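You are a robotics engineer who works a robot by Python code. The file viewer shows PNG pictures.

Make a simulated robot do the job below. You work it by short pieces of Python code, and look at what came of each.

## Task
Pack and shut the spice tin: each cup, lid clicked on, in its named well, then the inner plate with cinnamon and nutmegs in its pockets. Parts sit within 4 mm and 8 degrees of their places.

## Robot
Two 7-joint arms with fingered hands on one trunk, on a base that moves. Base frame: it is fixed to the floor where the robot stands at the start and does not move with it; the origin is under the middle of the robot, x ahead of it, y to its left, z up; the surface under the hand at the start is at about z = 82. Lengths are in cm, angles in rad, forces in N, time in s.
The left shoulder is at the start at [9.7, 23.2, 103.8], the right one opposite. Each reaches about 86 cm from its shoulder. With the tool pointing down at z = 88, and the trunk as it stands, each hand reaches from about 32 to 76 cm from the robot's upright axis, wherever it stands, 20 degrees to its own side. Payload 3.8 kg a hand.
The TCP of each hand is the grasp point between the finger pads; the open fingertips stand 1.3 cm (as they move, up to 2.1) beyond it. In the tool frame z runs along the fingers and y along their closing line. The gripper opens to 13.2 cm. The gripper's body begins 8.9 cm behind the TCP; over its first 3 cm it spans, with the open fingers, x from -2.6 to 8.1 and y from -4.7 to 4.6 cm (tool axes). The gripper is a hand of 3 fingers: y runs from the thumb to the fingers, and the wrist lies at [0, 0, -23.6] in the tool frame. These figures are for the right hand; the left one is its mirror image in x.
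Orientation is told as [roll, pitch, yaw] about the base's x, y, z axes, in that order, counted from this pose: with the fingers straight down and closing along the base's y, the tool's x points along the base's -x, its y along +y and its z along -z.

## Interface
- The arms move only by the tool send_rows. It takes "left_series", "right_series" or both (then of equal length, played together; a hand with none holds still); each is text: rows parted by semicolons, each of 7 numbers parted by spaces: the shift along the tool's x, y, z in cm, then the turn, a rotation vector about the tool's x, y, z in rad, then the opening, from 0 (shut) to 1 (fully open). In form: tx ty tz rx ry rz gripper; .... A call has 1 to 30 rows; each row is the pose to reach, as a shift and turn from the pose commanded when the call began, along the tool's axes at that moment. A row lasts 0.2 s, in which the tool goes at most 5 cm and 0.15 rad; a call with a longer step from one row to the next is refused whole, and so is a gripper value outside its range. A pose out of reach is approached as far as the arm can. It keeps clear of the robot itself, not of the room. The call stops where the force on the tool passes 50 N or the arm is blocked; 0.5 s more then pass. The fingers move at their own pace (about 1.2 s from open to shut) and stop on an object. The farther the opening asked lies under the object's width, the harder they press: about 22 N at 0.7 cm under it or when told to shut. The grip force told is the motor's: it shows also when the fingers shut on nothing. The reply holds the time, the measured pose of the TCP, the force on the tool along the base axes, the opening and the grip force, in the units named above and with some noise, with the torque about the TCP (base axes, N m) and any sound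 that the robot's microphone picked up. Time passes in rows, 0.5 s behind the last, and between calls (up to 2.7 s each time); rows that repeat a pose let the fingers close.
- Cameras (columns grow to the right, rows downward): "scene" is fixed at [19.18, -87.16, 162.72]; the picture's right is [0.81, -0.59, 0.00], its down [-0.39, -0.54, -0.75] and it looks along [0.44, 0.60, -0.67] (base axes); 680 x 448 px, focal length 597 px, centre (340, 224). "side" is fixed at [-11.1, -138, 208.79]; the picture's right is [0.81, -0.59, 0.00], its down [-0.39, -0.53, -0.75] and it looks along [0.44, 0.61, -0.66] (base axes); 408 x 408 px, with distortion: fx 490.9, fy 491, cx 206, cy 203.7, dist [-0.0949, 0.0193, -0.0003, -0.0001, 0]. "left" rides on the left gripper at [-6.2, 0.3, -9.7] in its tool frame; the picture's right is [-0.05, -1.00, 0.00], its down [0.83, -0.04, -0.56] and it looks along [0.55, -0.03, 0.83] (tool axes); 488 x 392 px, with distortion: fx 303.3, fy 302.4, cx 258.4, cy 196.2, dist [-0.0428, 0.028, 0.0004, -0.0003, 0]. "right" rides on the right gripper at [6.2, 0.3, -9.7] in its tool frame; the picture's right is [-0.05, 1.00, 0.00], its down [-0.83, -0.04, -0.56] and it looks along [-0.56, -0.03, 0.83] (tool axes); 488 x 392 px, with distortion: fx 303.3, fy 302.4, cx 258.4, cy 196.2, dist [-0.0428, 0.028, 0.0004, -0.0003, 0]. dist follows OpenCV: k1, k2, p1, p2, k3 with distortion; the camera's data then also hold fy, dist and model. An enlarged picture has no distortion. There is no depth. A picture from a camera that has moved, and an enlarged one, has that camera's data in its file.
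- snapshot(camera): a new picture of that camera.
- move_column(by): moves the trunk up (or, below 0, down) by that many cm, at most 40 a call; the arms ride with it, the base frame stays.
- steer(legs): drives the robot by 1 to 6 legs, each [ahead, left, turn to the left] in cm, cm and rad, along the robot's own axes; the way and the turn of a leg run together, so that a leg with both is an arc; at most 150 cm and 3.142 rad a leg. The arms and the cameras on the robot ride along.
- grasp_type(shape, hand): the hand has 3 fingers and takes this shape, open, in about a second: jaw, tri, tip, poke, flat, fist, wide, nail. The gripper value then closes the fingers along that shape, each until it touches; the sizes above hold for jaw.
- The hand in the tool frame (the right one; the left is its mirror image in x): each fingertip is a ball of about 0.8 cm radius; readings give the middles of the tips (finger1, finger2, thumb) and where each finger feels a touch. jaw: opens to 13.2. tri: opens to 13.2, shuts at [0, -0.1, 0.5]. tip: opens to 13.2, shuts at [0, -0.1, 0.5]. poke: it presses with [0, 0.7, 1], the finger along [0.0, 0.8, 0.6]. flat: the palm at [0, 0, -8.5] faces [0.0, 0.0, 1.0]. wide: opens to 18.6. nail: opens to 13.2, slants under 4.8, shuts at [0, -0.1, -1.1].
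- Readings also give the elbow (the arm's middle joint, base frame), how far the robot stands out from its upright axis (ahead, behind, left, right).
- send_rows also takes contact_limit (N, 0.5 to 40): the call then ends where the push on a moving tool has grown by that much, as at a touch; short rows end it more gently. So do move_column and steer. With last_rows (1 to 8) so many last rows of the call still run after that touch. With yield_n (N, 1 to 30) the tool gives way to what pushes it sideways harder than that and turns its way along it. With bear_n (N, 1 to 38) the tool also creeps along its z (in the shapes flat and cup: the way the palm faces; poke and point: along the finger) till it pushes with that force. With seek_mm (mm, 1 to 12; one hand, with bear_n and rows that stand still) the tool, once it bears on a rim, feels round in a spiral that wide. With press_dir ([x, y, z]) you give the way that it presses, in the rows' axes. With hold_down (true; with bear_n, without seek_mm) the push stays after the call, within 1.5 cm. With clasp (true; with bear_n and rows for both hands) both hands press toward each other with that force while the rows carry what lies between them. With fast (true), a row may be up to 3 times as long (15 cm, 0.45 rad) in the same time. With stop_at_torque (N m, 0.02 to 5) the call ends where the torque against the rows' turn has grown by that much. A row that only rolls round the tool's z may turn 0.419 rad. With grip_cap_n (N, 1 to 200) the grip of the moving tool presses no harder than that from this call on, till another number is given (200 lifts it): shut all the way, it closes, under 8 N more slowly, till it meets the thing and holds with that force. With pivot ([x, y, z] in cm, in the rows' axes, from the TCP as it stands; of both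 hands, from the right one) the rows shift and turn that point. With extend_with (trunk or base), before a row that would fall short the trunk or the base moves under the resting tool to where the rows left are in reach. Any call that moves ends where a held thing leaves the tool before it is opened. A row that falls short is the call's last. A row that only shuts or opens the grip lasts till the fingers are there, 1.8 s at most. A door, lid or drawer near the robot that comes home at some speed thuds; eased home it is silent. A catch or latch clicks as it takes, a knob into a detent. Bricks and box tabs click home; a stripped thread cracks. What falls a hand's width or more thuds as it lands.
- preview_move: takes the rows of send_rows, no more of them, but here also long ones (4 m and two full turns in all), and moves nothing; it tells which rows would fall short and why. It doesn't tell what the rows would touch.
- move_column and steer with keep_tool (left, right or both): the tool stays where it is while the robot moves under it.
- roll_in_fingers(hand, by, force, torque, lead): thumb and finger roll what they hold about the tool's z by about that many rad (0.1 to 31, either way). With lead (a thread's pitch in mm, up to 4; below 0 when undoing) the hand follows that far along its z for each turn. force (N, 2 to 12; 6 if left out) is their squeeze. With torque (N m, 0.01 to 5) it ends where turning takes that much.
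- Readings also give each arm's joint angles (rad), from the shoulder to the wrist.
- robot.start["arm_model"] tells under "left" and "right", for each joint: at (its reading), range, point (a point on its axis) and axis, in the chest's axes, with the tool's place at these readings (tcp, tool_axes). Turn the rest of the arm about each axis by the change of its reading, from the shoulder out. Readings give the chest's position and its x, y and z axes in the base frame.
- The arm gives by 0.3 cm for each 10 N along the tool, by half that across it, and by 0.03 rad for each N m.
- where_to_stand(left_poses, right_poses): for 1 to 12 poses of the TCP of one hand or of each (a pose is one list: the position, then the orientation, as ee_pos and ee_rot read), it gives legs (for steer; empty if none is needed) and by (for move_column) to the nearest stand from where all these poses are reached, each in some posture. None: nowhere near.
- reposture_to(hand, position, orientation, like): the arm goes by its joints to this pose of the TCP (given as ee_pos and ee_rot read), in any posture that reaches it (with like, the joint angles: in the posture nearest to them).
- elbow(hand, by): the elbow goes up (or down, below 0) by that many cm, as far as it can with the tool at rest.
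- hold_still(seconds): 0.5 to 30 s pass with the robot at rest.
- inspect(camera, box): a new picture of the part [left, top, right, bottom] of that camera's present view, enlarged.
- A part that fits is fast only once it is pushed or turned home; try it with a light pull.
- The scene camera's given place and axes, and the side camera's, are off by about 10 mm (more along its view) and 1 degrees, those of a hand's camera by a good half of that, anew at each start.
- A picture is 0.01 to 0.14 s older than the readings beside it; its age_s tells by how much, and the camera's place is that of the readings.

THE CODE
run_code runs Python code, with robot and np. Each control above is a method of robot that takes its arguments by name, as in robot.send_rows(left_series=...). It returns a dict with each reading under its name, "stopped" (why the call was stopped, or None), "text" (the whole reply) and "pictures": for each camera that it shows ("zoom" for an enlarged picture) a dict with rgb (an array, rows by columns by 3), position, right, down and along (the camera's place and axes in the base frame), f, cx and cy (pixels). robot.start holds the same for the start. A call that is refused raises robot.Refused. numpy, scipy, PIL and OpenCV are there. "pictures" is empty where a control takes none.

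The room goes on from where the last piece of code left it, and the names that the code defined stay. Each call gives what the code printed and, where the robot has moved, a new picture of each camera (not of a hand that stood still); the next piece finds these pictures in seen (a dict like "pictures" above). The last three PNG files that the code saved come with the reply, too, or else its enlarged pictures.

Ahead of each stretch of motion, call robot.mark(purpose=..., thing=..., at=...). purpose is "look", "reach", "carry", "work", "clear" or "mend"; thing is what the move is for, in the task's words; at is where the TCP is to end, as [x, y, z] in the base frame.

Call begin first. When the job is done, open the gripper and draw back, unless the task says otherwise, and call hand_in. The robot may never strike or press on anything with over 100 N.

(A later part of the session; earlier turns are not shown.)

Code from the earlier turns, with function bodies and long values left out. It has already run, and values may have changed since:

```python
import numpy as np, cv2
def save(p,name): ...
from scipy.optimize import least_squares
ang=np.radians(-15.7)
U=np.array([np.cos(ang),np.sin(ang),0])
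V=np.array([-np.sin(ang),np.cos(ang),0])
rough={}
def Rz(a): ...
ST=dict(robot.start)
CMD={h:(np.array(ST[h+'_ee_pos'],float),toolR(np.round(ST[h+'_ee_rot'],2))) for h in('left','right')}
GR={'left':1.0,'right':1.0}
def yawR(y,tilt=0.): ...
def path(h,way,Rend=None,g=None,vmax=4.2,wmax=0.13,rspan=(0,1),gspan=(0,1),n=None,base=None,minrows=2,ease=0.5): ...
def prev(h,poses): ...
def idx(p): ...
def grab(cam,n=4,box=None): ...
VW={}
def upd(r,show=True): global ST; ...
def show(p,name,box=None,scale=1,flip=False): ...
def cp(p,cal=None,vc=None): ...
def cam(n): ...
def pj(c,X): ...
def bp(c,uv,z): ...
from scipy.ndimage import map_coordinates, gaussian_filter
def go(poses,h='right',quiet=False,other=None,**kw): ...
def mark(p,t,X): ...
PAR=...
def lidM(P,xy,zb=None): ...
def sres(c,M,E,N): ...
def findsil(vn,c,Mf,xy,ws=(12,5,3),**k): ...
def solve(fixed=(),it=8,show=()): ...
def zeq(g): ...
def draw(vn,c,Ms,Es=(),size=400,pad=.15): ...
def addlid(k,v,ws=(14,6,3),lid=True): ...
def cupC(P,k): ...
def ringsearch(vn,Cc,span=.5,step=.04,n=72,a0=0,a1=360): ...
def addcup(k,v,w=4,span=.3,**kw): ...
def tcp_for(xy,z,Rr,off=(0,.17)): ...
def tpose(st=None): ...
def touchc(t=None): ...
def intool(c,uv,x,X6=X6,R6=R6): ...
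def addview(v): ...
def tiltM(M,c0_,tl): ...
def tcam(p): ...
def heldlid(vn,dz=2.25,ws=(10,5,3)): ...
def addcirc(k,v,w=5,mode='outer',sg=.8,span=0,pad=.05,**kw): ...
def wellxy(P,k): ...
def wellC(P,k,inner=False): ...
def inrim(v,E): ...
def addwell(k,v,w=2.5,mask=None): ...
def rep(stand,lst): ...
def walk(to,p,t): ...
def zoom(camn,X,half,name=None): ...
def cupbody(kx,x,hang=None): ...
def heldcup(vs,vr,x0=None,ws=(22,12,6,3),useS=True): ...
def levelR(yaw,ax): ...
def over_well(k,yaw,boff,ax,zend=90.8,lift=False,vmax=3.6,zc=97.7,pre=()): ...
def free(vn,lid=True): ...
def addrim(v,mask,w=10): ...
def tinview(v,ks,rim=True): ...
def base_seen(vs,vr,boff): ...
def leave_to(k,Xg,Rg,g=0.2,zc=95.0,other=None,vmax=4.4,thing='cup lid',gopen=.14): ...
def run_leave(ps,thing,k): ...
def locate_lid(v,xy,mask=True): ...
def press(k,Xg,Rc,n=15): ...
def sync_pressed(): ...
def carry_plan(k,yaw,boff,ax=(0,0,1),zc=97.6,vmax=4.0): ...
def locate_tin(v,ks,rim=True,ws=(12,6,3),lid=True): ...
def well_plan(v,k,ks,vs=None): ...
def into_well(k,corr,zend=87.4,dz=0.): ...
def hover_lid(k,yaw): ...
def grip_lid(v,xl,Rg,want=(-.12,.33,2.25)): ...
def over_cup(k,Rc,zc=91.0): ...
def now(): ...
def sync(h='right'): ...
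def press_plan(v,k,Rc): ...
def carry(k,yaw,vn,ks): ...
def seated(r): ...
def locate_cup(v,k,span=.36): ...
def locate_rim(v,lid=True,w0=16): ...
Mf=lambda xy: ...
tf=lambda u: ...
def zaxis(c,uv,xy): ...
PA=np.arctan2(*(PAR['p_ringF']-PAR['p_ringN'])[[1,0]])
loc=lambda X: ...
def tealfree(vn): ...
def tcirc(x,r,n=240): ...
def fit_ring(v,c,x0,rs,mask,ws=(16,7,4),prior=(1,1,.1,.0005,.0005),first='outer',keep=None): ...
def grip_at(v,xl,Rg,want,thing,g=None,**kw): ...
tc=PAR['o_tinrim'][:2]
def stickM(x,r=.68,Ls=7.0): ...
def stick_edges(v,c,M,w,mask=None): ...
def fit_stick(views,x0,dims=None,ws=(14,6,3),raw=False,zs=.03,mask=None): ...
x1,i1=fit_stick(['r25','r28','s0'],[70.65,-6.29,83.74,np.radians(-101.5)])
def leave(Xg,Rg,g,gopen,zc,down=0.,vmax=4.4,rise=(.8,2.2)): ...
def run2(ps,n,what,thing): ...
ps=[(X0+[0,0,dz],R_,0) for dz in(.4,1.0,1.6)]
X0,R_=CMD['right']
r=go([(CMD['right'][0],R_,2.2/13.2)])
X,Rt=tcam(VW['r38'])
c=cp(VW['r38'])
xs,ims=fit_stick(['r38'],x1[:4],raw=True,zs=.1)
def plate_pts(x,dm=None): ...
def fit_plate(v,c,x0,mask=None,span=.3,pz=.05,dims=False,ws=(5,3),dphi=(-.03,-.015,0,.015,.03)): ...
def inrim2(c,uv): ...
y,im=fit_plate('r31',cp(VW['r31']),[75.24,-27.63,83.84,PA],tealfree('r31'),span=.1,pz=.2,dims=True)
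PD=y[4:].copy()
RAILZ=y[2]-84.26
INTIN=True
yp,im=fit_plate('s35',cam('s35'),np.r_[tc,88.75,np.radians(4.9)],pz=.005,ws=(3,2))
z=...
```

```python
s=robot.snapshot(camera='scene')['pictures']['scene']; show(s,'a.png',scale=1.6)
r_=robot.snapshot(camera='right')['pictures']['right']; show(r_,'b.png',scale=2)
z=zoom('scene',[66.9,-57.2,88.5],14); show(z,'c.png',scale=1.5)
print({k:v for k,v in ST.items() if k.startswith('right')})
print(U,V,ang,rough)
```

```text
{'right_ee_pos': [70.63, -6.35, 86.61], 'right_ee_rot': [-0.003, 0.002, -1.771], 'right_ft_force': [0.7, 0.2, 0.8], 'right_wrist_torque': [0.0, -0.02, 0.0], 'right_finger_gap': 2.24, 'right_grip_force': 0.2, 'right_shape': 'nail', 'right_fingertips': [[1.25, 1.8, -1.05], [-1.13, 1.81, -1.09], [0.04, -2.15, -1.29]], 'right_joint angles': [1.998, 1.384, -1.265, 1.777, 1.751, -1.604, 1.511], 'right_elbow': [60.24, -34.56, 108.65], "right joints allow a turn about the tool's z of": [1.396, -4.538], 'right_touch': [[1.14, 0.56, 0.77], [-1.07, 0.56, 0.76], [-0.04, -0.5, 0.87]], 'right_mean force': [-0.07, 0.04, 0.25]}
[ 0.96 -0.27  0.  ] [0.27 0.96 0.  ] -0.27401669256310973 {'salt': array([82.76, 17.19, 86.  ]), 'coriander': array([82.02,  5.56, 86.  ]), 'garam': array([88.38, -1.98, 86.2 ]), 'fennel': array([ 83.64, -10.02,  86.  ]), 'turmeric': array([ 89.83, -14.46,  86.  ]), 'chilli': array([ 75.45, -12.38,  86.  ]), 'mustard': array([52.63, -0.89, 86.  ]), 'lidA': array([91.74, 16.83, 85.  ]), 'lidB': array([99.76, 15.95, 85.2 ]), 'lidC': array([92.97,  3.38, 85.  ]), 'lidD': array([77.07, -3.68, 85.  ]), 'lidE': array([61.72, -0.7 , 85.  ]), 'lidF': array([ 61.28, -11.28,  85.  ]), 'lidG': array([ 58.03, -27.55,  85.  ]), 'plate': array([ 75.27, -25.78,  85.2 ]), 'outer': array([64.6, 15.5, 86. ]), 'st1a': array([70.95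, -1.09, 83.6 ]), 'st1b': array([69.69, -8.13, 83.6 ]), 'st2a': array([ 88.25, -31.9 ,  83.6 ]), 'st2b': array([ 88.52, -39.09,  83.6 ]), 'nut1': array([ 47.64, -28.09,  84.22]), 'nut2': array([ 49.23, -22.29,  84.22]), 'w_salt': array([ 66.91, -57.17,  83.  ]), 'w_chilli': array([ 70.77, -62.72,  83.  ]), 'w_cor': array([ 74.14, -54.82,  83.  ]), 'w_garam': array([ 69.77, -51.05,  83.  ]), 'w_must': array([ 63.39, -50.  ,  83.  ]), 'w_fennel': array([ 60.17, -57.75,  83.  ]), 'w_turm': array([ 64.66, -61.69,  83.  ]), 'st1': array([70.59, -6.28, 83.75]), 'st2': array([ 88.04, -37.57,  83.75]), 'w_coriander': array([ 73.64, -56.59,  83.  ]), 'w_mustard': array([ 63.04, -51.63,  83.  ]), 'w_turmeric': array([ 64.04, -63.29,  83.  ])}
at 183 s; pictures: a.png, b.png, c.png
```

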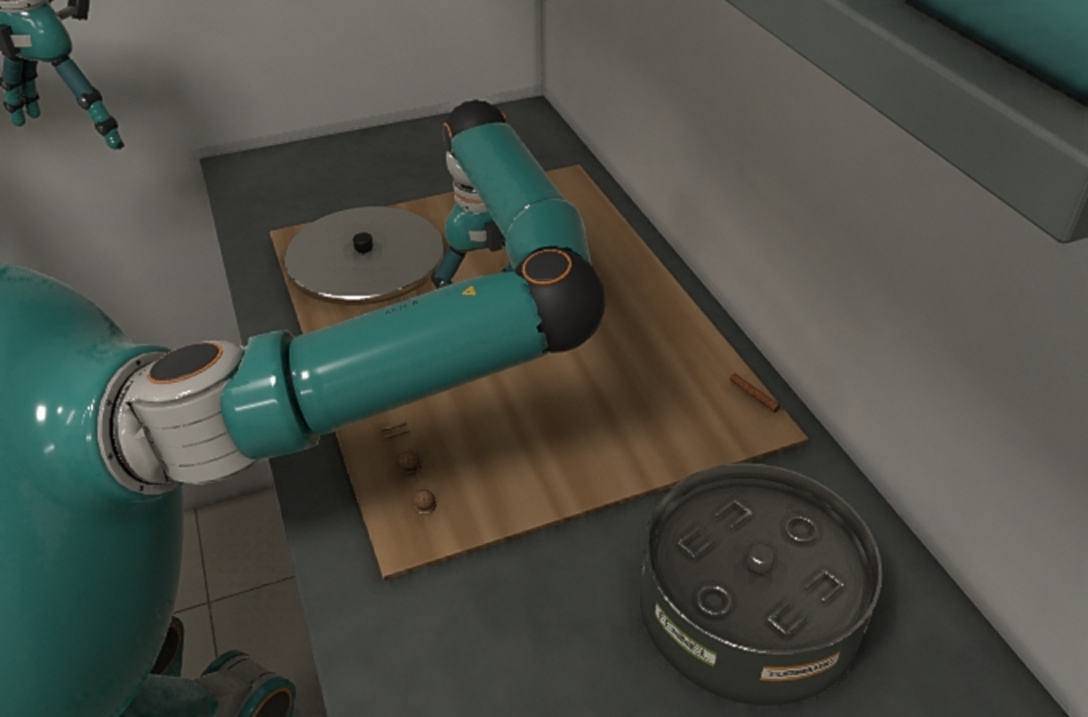

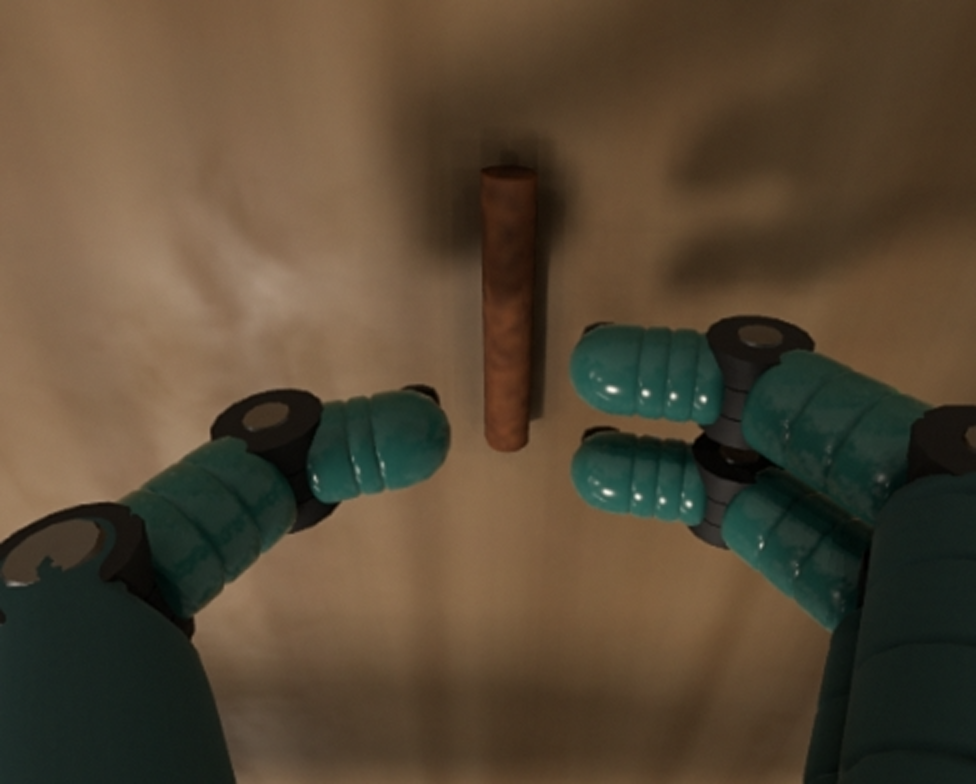

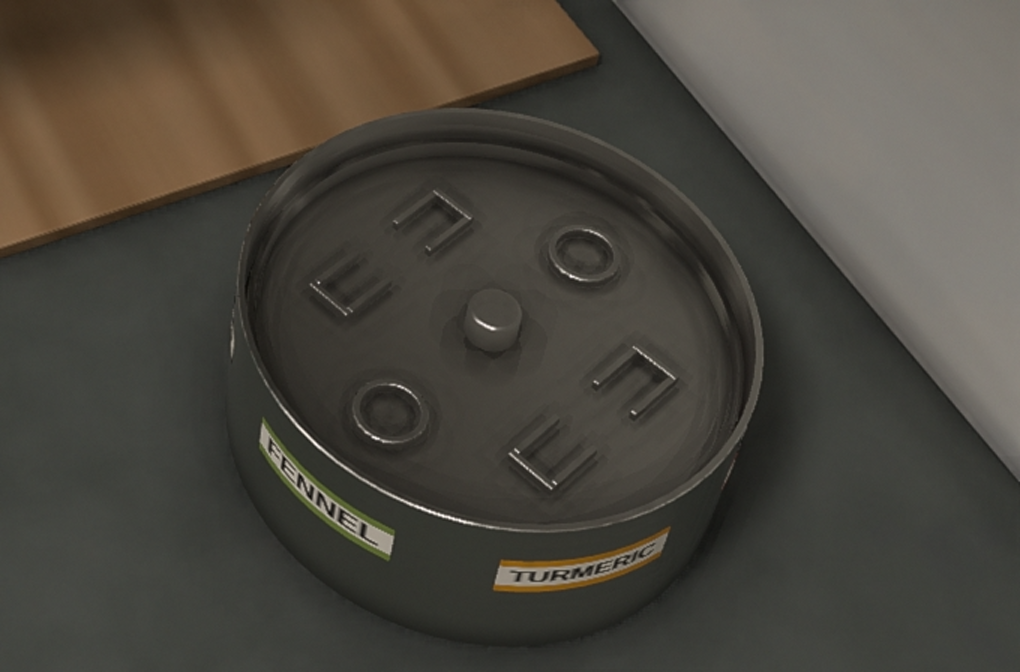

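```python
X0,Rc=CMD['right']; g=GR['right']
Xd=X0-[0,0,3.05]
mark('reach','cinnamon stick',Xd-[0,0,.5])
ps=path('right',[Xd],Rc,g=g,vmax=1.3,ease=1.0)
r=go(ps)
if not r['stopped']:
    r=go([(Xd,Rc,g)]*5,bear_n=3); print(r['text'])
    sync()
    VW['r39']=grab('right',2)
    show(VW['r39'],'a.png')
```

```text
t 184.5 stopped None | pos [70.52, -6.4, 83.58] rot [-0.003, 0.0, -1.769] F [0.9, 0.2, -0.5] T [0.0, 0.01, 0.02] gap 2.25 grip 0.1
   q [1.939, 1.375, -1.279, 1.792, 1.71, -1.545, 1.517] tips [[1.25, 1.88, -1.15], [-1.21, 1.97, -1.11], [0.01, -2.0, -1.22]]
    {"right joints allow a turn about the tool's z of": [1.396, -4.538], 'stops so far': 1}
t 185.9 stopped None | pos [70.6, -6.35, 82.91] rot [-0.001, 0.002, -1.769] F [-0.8, 0.3, 0.4] T [-0.02, -0.02, 0.01] gap 2.25 grip 0.1
   q [1.929, 1.374, -1.283, 1.794, 1.7, -1.532, 1.518] tips [[1.25, 1.88, -1.15], [-1.21, 1.97, -1.11], [0.01, -2.0, -1.22]]
    {'left_mean force': [0.19, -0.39, 0.09], 'right_mean force': [-0.06, 0.23, 0.11], "right joints allow a turn about the tool's z of": [1.396, -4.538], 'stops so far': 1}
time: 185.9
left_ee_pos: [35.57, 29.78, 107.48]
left_ee_rot: [0.0, 0.001, 0.449]
left_ft_force: [-0.4, -1.0, -0.1]
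left_mean force: [0.19, -0.39, 0.09]
left_wrist_torque: [0.0, -0.01, 0.02]
left_finger_gap: 13.2
left_grip_force: 0.1
left_shape: jaw
left_fingertips: [[-1.11, 7.39, 0.51], [1.21, 7.4, 0.45], [0.02, -7.57, 0.37]]
left_joint angles: [2.503, 1.461, -1.115, 2.005, -0.876, 1.963, -0.281]
left_elbow: [15.76, 47.96, 117.95]
right_ee_pos: [70.6, -6.35, 82.91]
right_ee_rot: [-0.001, 0.002, -1.769]
right_ft_force: [-0.8, 0.3, 0.4]
right_mean force: [-0.06, 0.23, 0.11]
right_wrist_torque: [-0.02, -0.02, 0.01]
right_finger_gap: 2.25
right_grip_force: 0.1
right_shape: nail
right_fingertips: [[1.25, 1.88, -1.15], [-1.21, 1.97, -1.11], [0.01, -2.0, -1.22]]
right_joint angles: [1.929, 1.374, -1.283, 1.794, 1.7, -1.532, 1.518]
right_elbow: [60.38, -34.57, 107.49]
right joints allow a turn about the tool's z of: [1.396, -4.538]
trunk travel left (down, up): [-32.8, 15.4]
robot x, y, heading: [11.59, -5.8, 0.451]
stands out: [59.7, 28.3, 53.4, 54.3]
chest position: [16.08, -3.48, 102.92]
chest axes: [[0.7742, 0.3731, -0.5112], [-0.4342, 0.9008, 0.0], [0.4605, 0.222, 0.8594]]
stops so far: 1
at 186 s; pictures: scene, right, side, a.png
```

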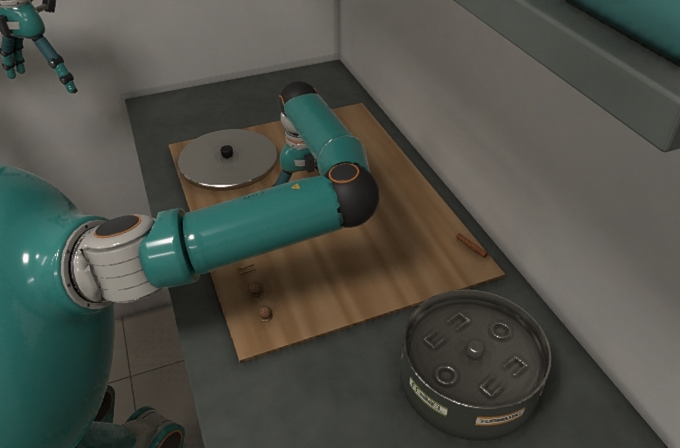

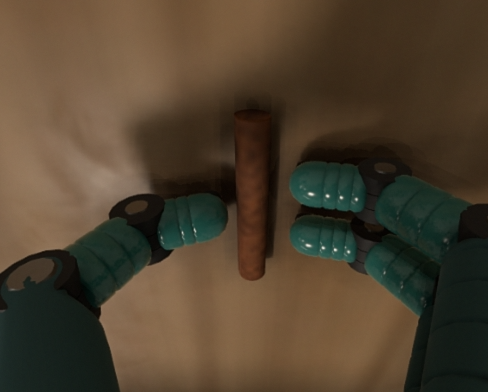

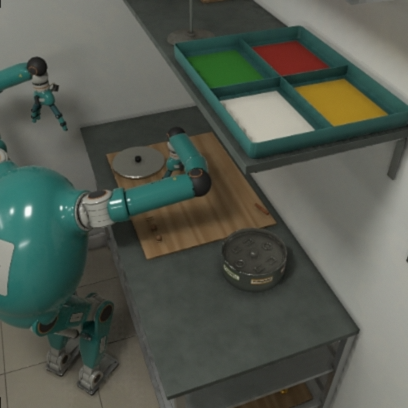

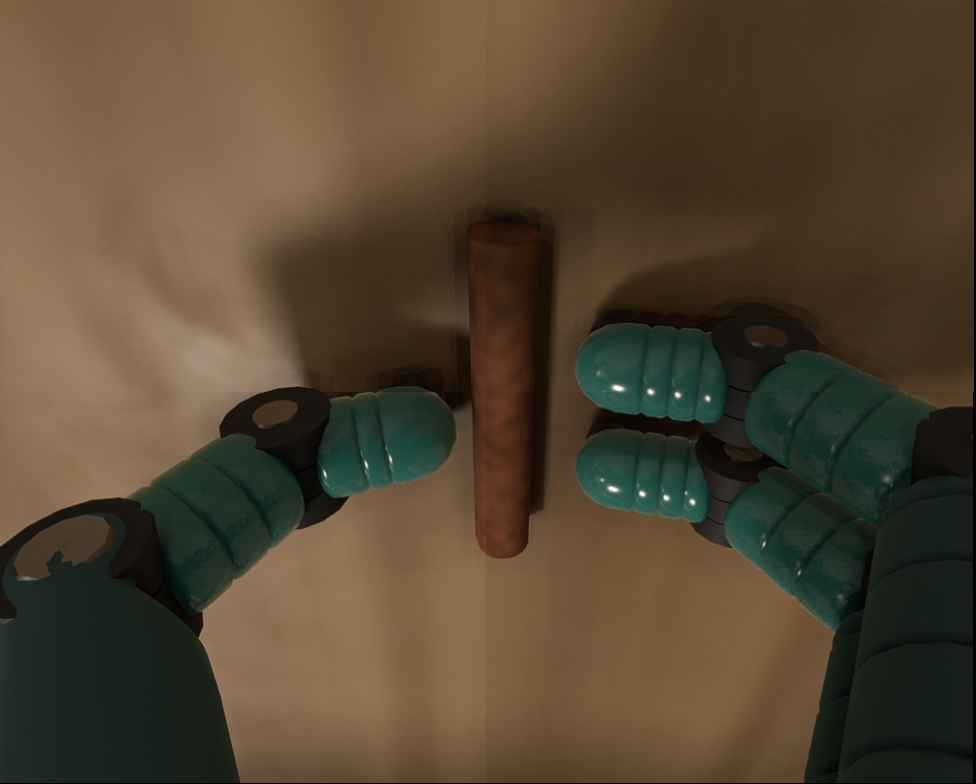

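```python
x,ims=fit_stick(['r39'],[70.66,-6.25,83.72,np.radians(-102)],raw=True,zs=.3)
Xv,Rv=tcam(VW['r39']); print(Xv,Rv.T@(x[:3]-Xv)); save(ims[0],'a.png'); print(CMD['right'][0])
```

```text
stick [70.58 -6.3  83.61] deg -102.5 r,L [0.57 7.  ] med 0.85 [39]
[70.75 -6.33 82.94] [-0.   -0.18 -0.66]
[70.68 -6.34 82.93]
at 186 s; pictures: a.png
```

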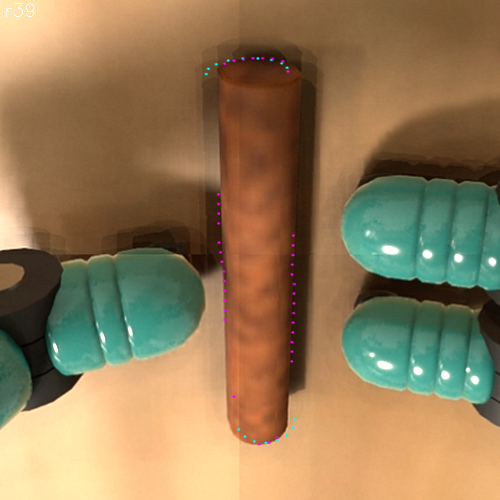

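```python
X0,Rc=CMD['right']; g=GR['right']
mark('reach','cinnamon stick',X0-[0,0,.1])
r=go([(X0,Rc,g)]*3+[(X0,Rc,0.0)]*3,bear_n=3,grip_cap_n=5)
print(r['right_touch'],r.get('right_mean force'))
sync()
VW['r40']=grab('right',2); show(VW['r40'],'a.png')
```

```text
t 187.6 stopped None | pos [70.66, -6.39, 82.61] rot [-0.001, 0.003, -1.771] F [1.0, -0.1, 2.3] T [0.02, -0.01, 0.0] gap 1.06 grip 4.8
   q [1.923, 1.372, -1.283, 1.794, 1.696, -1.527, 1.518] tips [[1.16, 1.14, -1.1], [-1.14, 1.19, -1.13], [0.05, -1.47, -1.28]]
    {'left_mean force': [-0.05, -0.09, 0.06], 'right_mean force': [0.17, -0.23, 2.39], 'right_touch': [[1.07, 0.92, -0.65], [-1.23, 0.52, -1.02], [0.04, -0.66, -1.0]], "right joints allow a turn about the tool's z of": [1.396, -4.538], 'stops so far': 1}
[[1.07, 0.92, -0.65], [-1.23, 0.52, -1.02], [0.04, -0.66, -1.0]] [0.17, -0.23, 2.39]
at 188 s; pictures: scene, right, side, a.png
```

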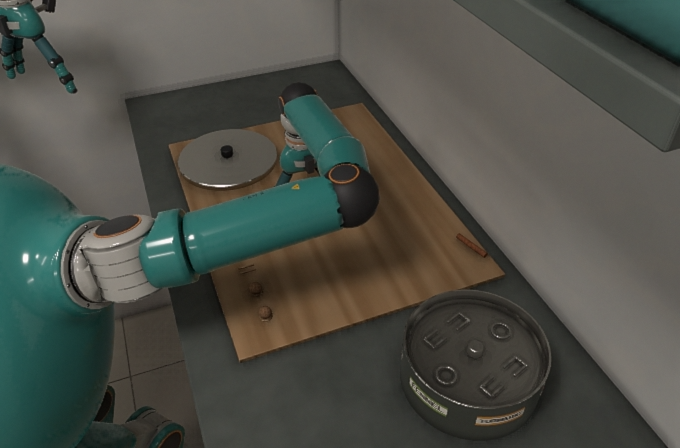

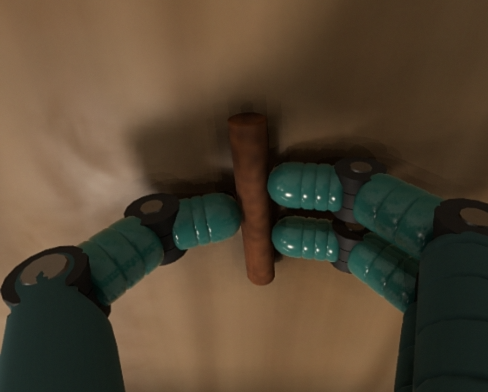

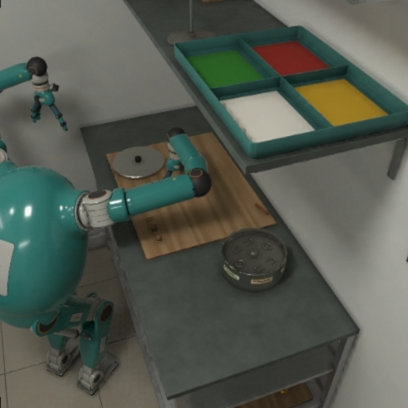

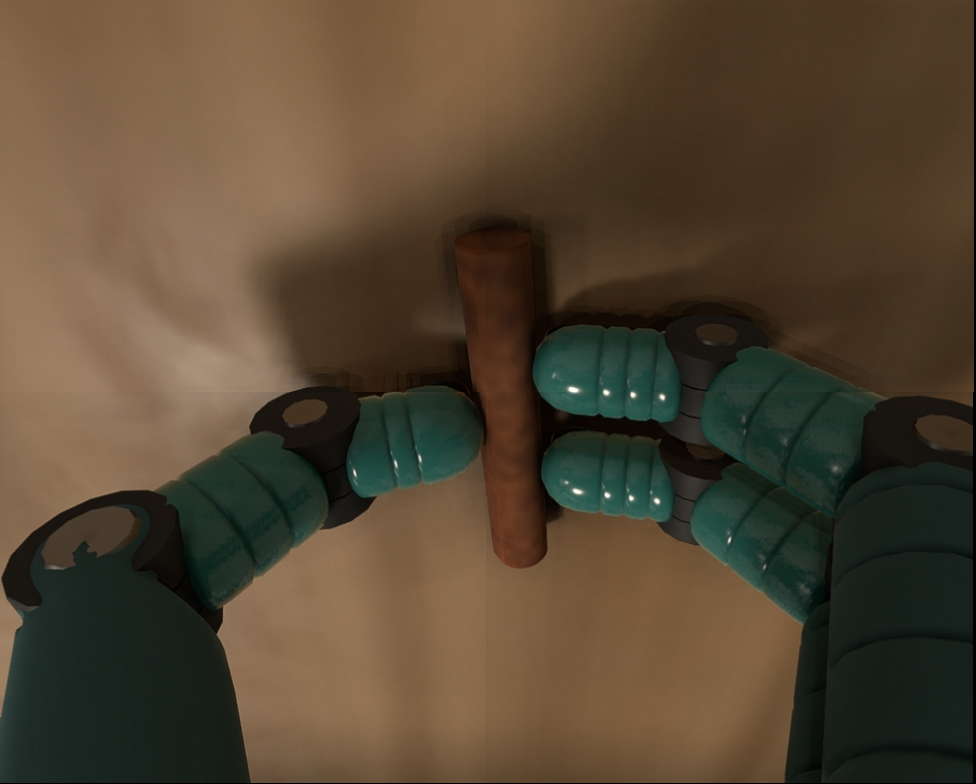

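```python
sync_pressed(); X0,Rc=CMD['right']
mark('carry','cinnamon stick',X0+[0,0,3.4])
r=go([(X0+[0,0,a],Rc,0.0) for a in (.4,1.0,1.8,2.6,3.4)])
print(r['right_touch'])
VW['r41']=grab('right',2); show(VW['r41'],'a.png')
```

```text
t 189.0 stopped None | pos [70.57, -6.3, 85.85] rot [-0.003, 0.002, -1.771] F [-0.2, -0.6, 0.3] T [-0.01, 0.01, 0.03] gap 0.81 grip 4.7
   q [1.969, 1.381, -1.25, 1.784, 1.737, -1.595, 1.515] tips [[1.16, 1.14, -1.1], [-1.16, 1.1, -1.17], [-0.07, -1.35, -1.26]]
    {'right_touch': [[1.11, 0.49, -1.07], [-1.23, 0.57, -0.99], [-0.04, -0.7, -1.03]], "right joints allow a turn about the tool's z of": [1.396, -4.538], 'stops so far': 1}
[[1.11, 0.49, -1.07], [-1.23, 0.57, -0.99], [-0.04, -0.7, -1.03]]
at 189 s; pictures: scene, right, side, a.png
```

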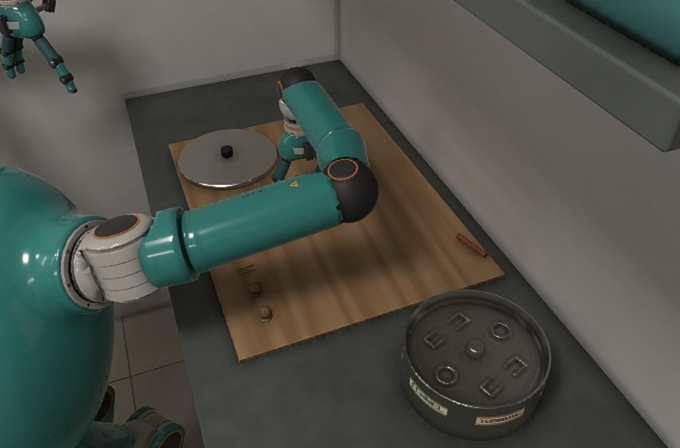

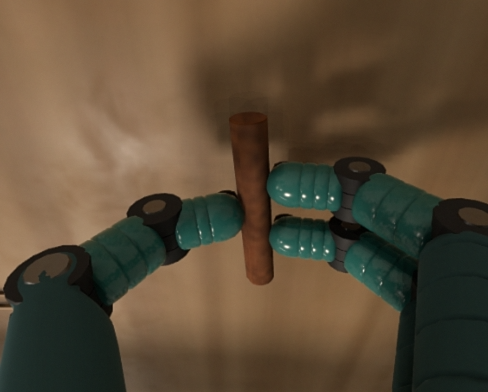

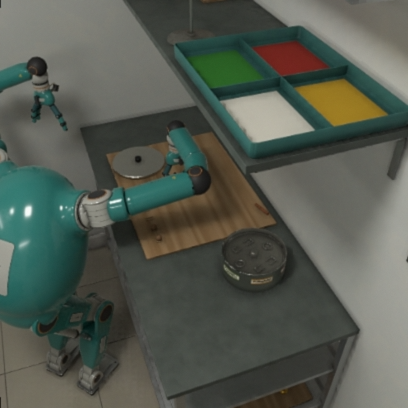

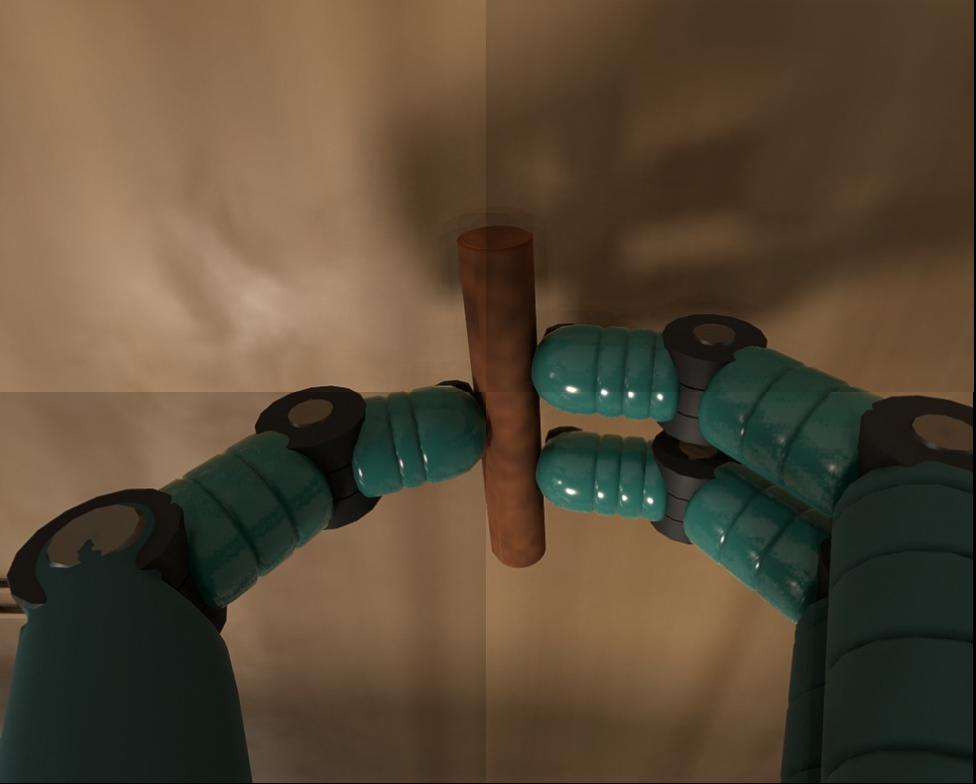

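```python
def stick_in_tool(vn,init=(0,-.1,-.9,0.),zs=.3,mask=None,ws=(14,6,3)):
    Xv,Rv=tcam(VW[vn]); ax=Rv@np.array([np.cos(init[3]),np.sin(init[3]),0])
    x,ims=fit_stick([vn],np.r_[Xv+Rv@np.array(init[:3]),np.arctan2(ax[1],ax[0])],raw=True,zs=zs,mask=mask,ws=ws)
    a=Rv.T@np.array([np.cos(x[3]),np.sin(x[3]),0]); a*=np.sign(a[0]); rel=Rv.T@(x[:3]-Xv)
    print('in tool',rel,'angle',np.degrees(np.arctan2(a[1],a[0])).round(1)); return rel,a,x,ims[0]
rel,a,x,im=stick_in_tool('r41',(0,-.1,-.9,-.05)); save(im,'a.png')
```

```text
stick [70.66 -6.24 86.89] deg 80.5 r,L [0.54 7.  ] med 0.73 [40]
in tool [-0.   -0.11 -0.99] angle -1.9
at 189 s; pictures: a.png
```

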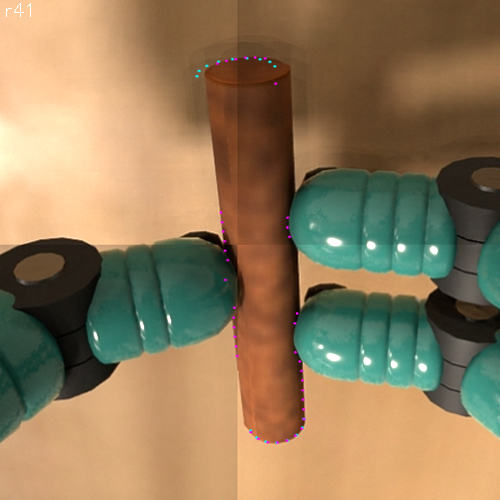

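```python
PC=np.array([66.9,-57.2]); PA=np.radians(3.0)
def pocket(s): return PC+s*5.51*np.array([-np.sin(PA),np.cos(PA)])
rel1,a1=rel,a
Rg=yawR(-179); Xg=np.r_[pocket(1)-(Rg@rel1)[:2],90.9]
sync(); X0,Rc=CMD['right']; d=Xg[:2]-X0[:2]; d/=np.linalg.norm(d)
way=[np.r_[X0[:2]+d*4,89.3],np.r_[X0[:2]+d*25,93.4],np.r_[Xg[:2]-d*3.5,93.2],Xg]
ps=path('right',way,Rg,g=0.0,vmax=3.6,rspan=(.03,.88),ease=.7)
for p in ps: print(p[0].round(1),end=' ')
r=prev('right',ps)
if 'every row' in r['text']:
    mark('carry','cinnamon stick',Xg); r=go(ps)
    VW['r42']=grab('right',3); show(VW['r42'],'a.png',scale=.75)
    z=zoom('scene',[66.7,-53,90],9,'s42'); show(z,'b.png',scale=1.5)
```

```text
[70.6 -7.  86.7] [70.5 -8.1 87.8] [70.4 -9.7 89. ] [ 70.2 -11.6  89.8] [ 70.  -14.1  90.6] [ 69.7 -16.9  91.4] [ 69.5 -20.   92.2] [ 69.2 -23.3  92.8] [ 68.8 -26.8  93.2] [ 68.5 -30.3  93.4] [ 68.2 -33.6  93.4] [ 67.9 -37.   93.4] [ 67.6 -40.3  93.4] [ 67.4 -43.2  93.3] [ 67.1 -45.8  93.3] [ 67.  -48.   93.2] [ 66.8 -49.7  92.7] [ 66.7 -51.   91.6] [ 66.6 -51.8  90.9] 19 rows: every row is in reach
t 193.1 stopped None | pos [66.61, -52.04, 90.99] rot [0.001, -0.001, -3.128] F [0.1, 0.1, -0.8] T [0.01, 0.04, -0.01] gap 0.77 grip 4.6
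   q [1.874, 2.356, -1.471, 1.578, 1.915, -1.569, 1.669] tips [[1.16, 1.14, -1.1], [-1.16, 1.1, -1.17], [-0.07, -1.35, -1.26]]
    {'right_touch': [[1.08, 0.5, -1.0], [-1.24, 0.45, -1.0], [0.02, -0.73, -0.93]], "right joints allow a turn about the tool's z of": [1.396, -4.712], 'stops so far': 1}
at 193 s; pictures: scene, right, side, a.png, b.png
```

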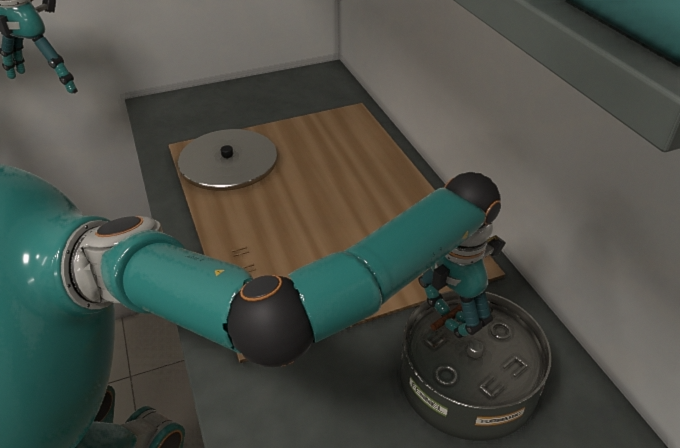

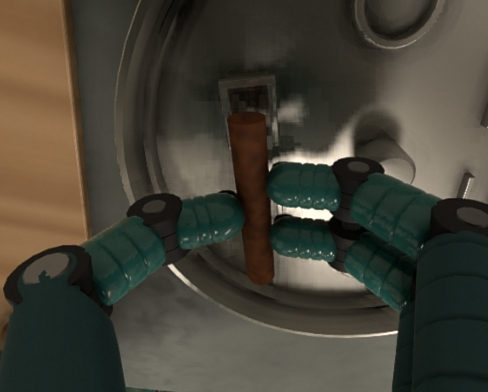

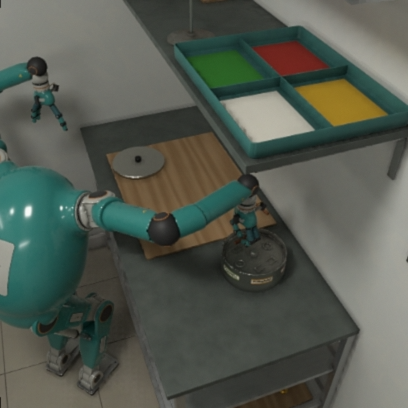

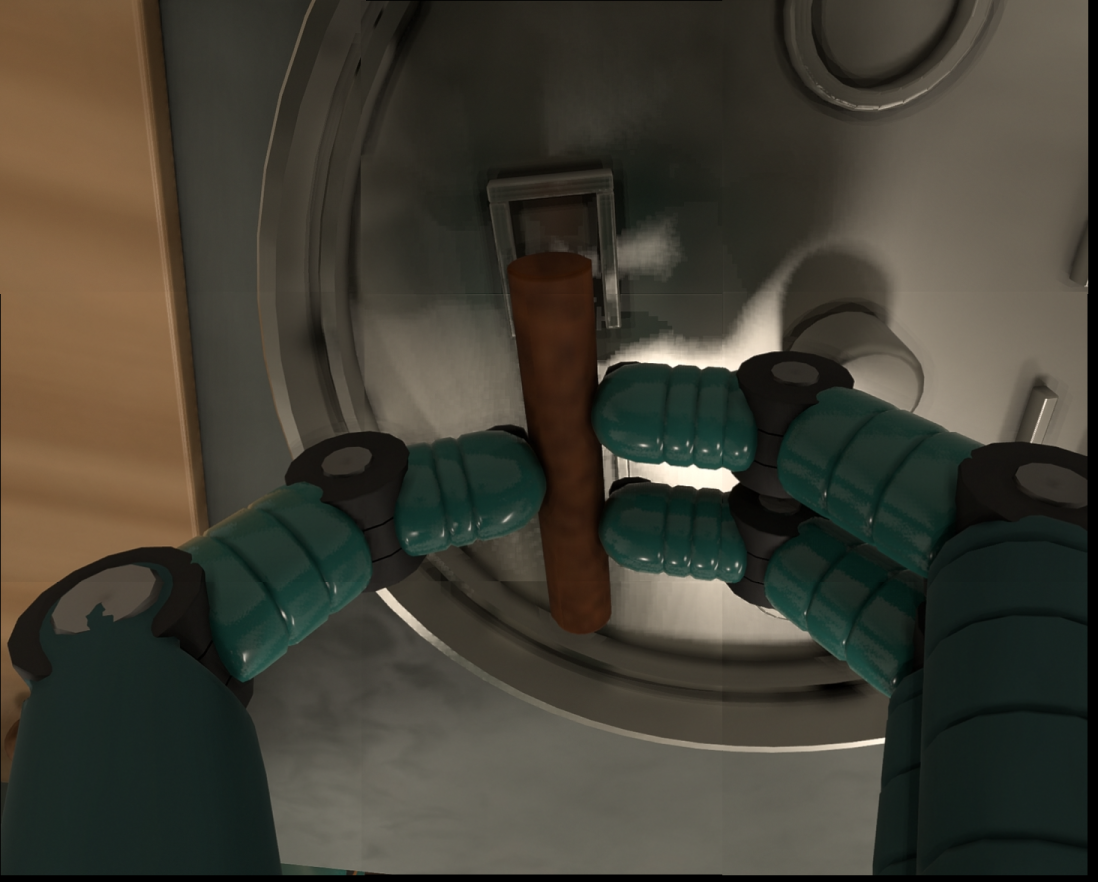

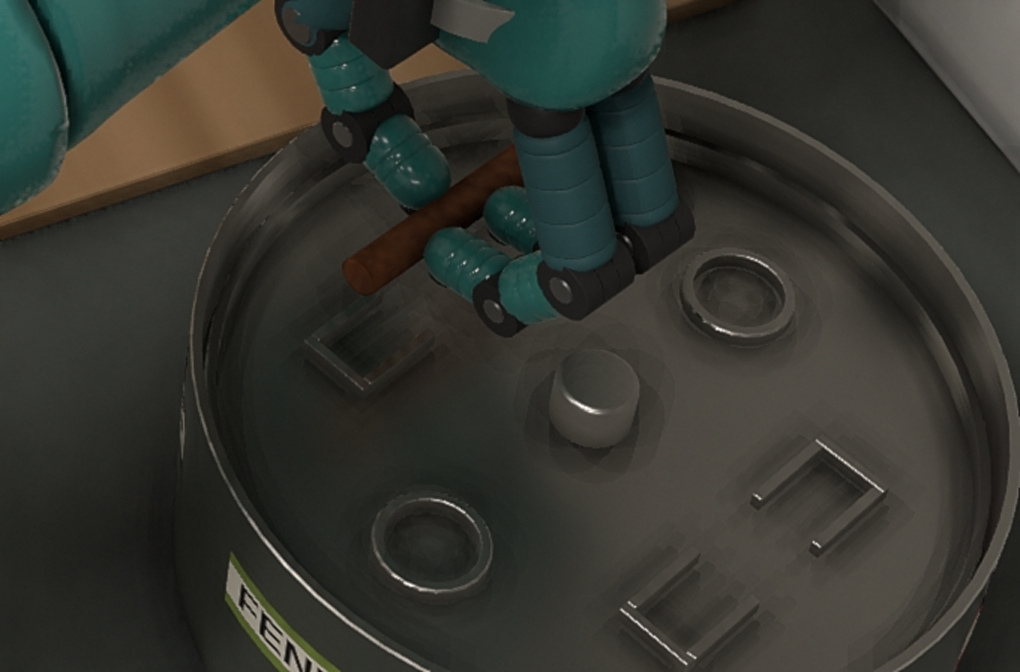

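```python
print(PD, INTIN)
def handmask(vn,grow=25):
    p=VW[vn]; im=p['rgb'].astype(int)
    m=((im[...,1]-im[...,0]>12)&(im[...,2]-im[...,0]>8))|((im[...,0]>1.55*im[...,1])&(im[...,0]>35))
    m=cv2.morphologyEx(m.astype(np.uint8),cv2.MORPH_OPEN,np.ones((5,5),np.uint8)); k=int(p['f']/900*grow)|1
    m=cv2.dilate(m,cv2.getStructuringElement(cv2.MORPH_ELLIPSE,(k,k)))
    s=p['f']/ (303.3*3)*1/.75
    return m
m=handmask('r42'); H,W=m.shape
# hide everything that the fingers' joints cover too
poly=np.int32(np.array([[0,560],[280,440],[410,420],[560,420],[600,350],[740,340],[860,340],[1098,430],[1098,882],[0,882]])/.75); cv2.fillPoly(m,[poly],1)
mk=lambda E:m[np.clip(E[:,1].astype(int),0,H-1),np.clip(E[:,0].astype(int),0,W-1)]==0
c=cp(VW['r42'])
y,im=fit_plate('r42',c,[66.9,-57.2,88.85,np.radians(3)],mask=mk,span=.4,pz=.15); save(im,'a.png')
rel,a,x,im2=stick_in_tool('r42',(0,-.11,-.99,-.033),zs=.1,ws=(10,6,3)); save(im2,'b.png')
Xv,Rv=tcam(VW['r42']); pk=y[:2]+5.51*np.array([-np.sin(y[3]),np.cos(y[3])]); print('tcp',Xv,'pocket in tool',Rv.T@(np.r_[pk,y[2]]-Xv),'stick-pocket',x[:2]-pk)
```

```text
[5.51 0.81 1.1  1.22 3.75 4.09 6.21 1.25 1.52] True
plate [ 66.86 -57.38  88.85] deg 2.08 n 53 / 58 med 0.55 
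stick [ 66.72 -51.83  92.09] deg 2.8 r,L [0.57 7.  ] med 0.98 [39]
in tool [ 0.01 -0.07 -0.97] angle -2.0
tcp [ 66.7  -51.9   91.12] pocket in tool [-0.04 -0.03  2.27] stick-pocket [0.06 0.05]
at 193 s; pictures: a.png, b.png
```

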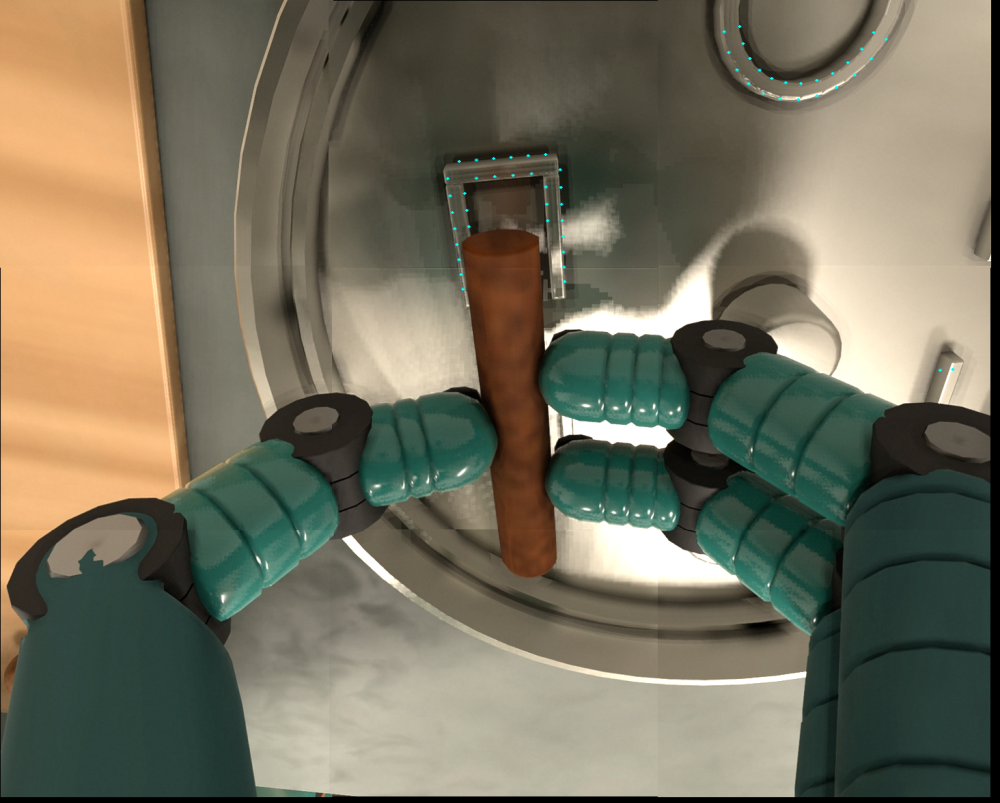

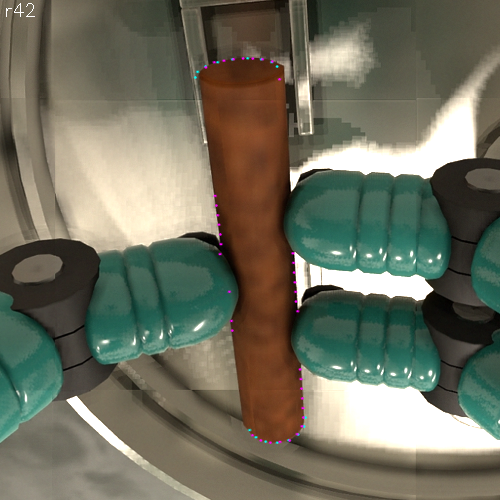

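```python
for z0 in (88.85,89.05,89.2):
    y,im=fit_plate('r42',c,[66.9,-57.3,z0,np.radians(3)],mask=mk,span=.4,pz=.6,dphi=(-.015,0,.015))
    pk=y[:2]+5.51*np.array([-np.sin(y[3]),np.cos(y[3])]); print('  pocket in tool',Rv.T@(np.r_[pk,y[2]]-Xv),'stick-pocket',x[:2]-pk)
    if z0==89.05: save(im,'a.png')
print(PAR['o_tinrim'])
```

```text
plate [ 66.86 -57.38  88.85] deg 2.07 n 53 / 58 med 0.55 
  pocket in tool [-0.04 -0.04  2.27] stick-pocket [0.06 0.04]
plate [ 66.91 -57.46  89.13] deg 3.88 n 48 / 57 med 0.51 
  pocket in tool [-0.16  0.05  1.99] stick-pocket [0.18 0.13]
plate [ 66.89 -57.39  89.05] deg 2.85 n 54 / 56 med 0.43 
  pocket in tool [-0.08 -0.02  2.07] stick-pocket [0.09 0.06]
[ 66.85 -57.2   90.86  10.71]
at 193 s; pictures: a.png
```

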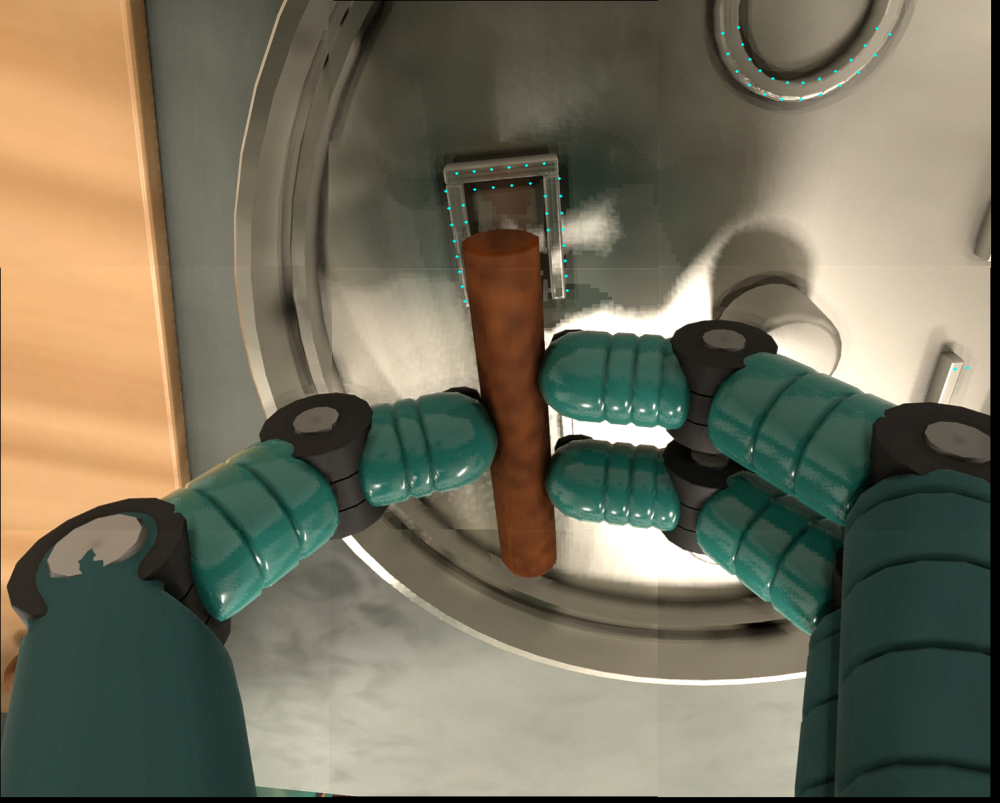

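```python
xr,im=fit_ring('r42',c,[66.85,-57.3,90.95,0,0],[10.71,10.51],mk,ws=(14,6,3),prior=(1,1,.3,.0005,.0005)); save(im,'a.png')
z=idx(robot.inspect(camera='right',box=[200,60,300,160])['pictures']['zoom']); z['cam']='right'; VW['r42z']=z
cz=cp(z); print(z['rgb'].shape, z['position'], VW['r42']['position'])
def ov(vn,c,y,name,sc=2,al=2.2):
    im=cv2.resize(cv2.convertScaleAbs(VW[vn]['rgb'],alpha=al),None,fx=sc,fy=sc,interpolation=cv2.INTER_CUBIC)
    if y is not None:
        for q in (pj(c,plate_pts(y)[0])+.5)*sc-.5:
            if np.abs(q).max()<5000: cv2.circle(im,tuple(np.int32(q*16)),20,(0,255,255),-1,cv2.LINE_AA,4)
    save(im,name)
ov('r42z',cz,None,'b.png')
```

```text
ring [ 66.87 -57.33  90.86] tilt deg [-0. -0.] med 0.34 [25]
(392, 488, 3) [ 72.94 -52.09 100.8 ] [ 72.94 -52.09 100.8 ]
at 193 s; pictures: a.png, b.png
```

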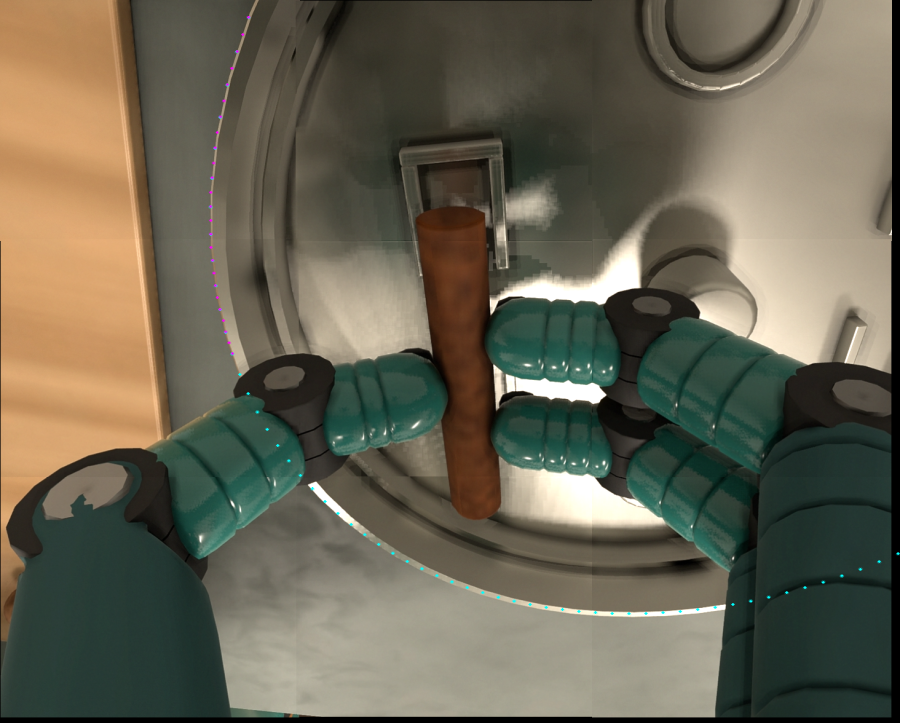

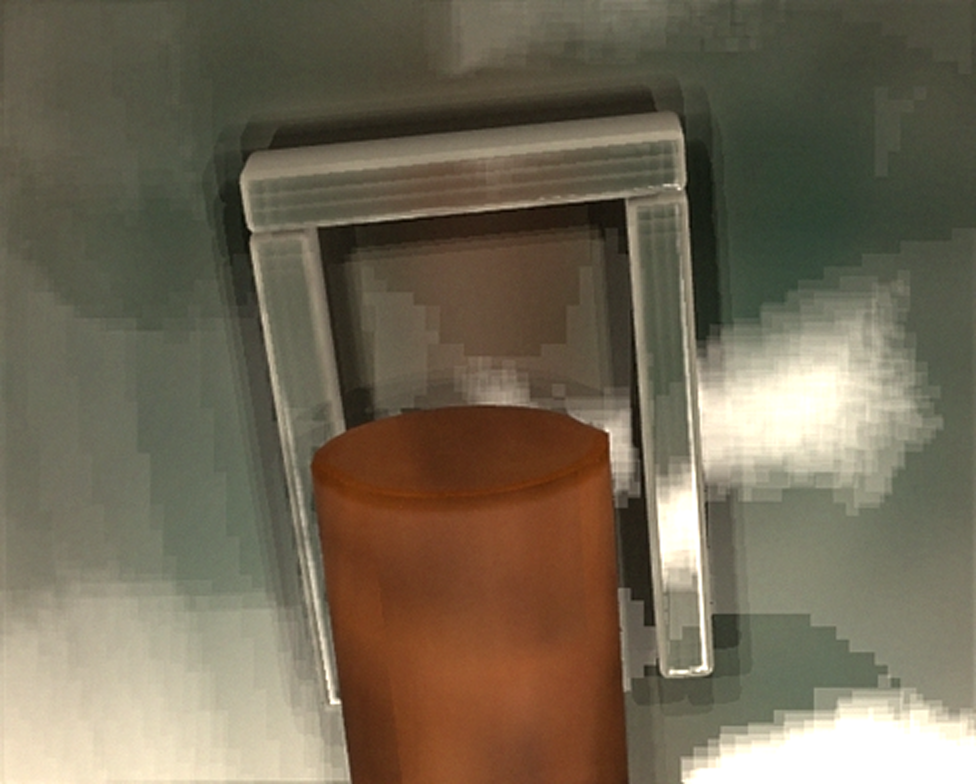

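```python
pts=np.array([[316,227],[627,198],[332,706],[712,674],[662,677],[250,233],[686,190]])/2-.25
for zz in (88.75,88.85,88.95):
    P=bp(cz,pts,zz); 
    e=(P[0]+P[1])/2; g_=(P[2]+P[3])/2; ang1=np.degrees(np.arctan2(*(e-g_)[1::-1])); ang2=np.degrees(np.arctan2(*(P[0]-P[1])[1::-1]))-90
    dirn=np.array([np.cos(PA),np.sin(PA),0])
    print(zz,'inner w',np.linalg.norm(P[0]-P[1]).round(2),'outer w',np.linalg.norm(P[2]-P[3]).round(2),np.linalg.norm(P[5]-P[6]).round(2),'len',np.linalg.norm(e-g_).round(2),'ang',ang1.round(1),ang2.round(1),'centre',(e-3.75*dirn).round(2),(g_-1.22*dirn).round(2))
print('stick',x[:3],np.degrees(x[3]))
```

```text
88.75 inner w 1.6 outer w 2.19 2.24 len 2.66 ang 3.0 2.9 centre [ 66.57 -51.91  88.75] [ 66.44 -51.91  88.75]
88.85 inner w 1.58 outer w 2.17 2.22 len 2.64 ang 3.0 2.9 centre [ 66.6  -51.91  88.85] [ 66.49 -51.92  88.85]
88.95 inner w 1.57 outer w 2.15 2.2 len 2.62 ang 3.0 2.9 centre [ 66.62 -51.92  88.95] [ 66.53 -51.92  88.95]
stick [ 66.72 -51.83  92.09] 2.811859839654589
at 193 s; pictures: none, as the robot has not moved
```

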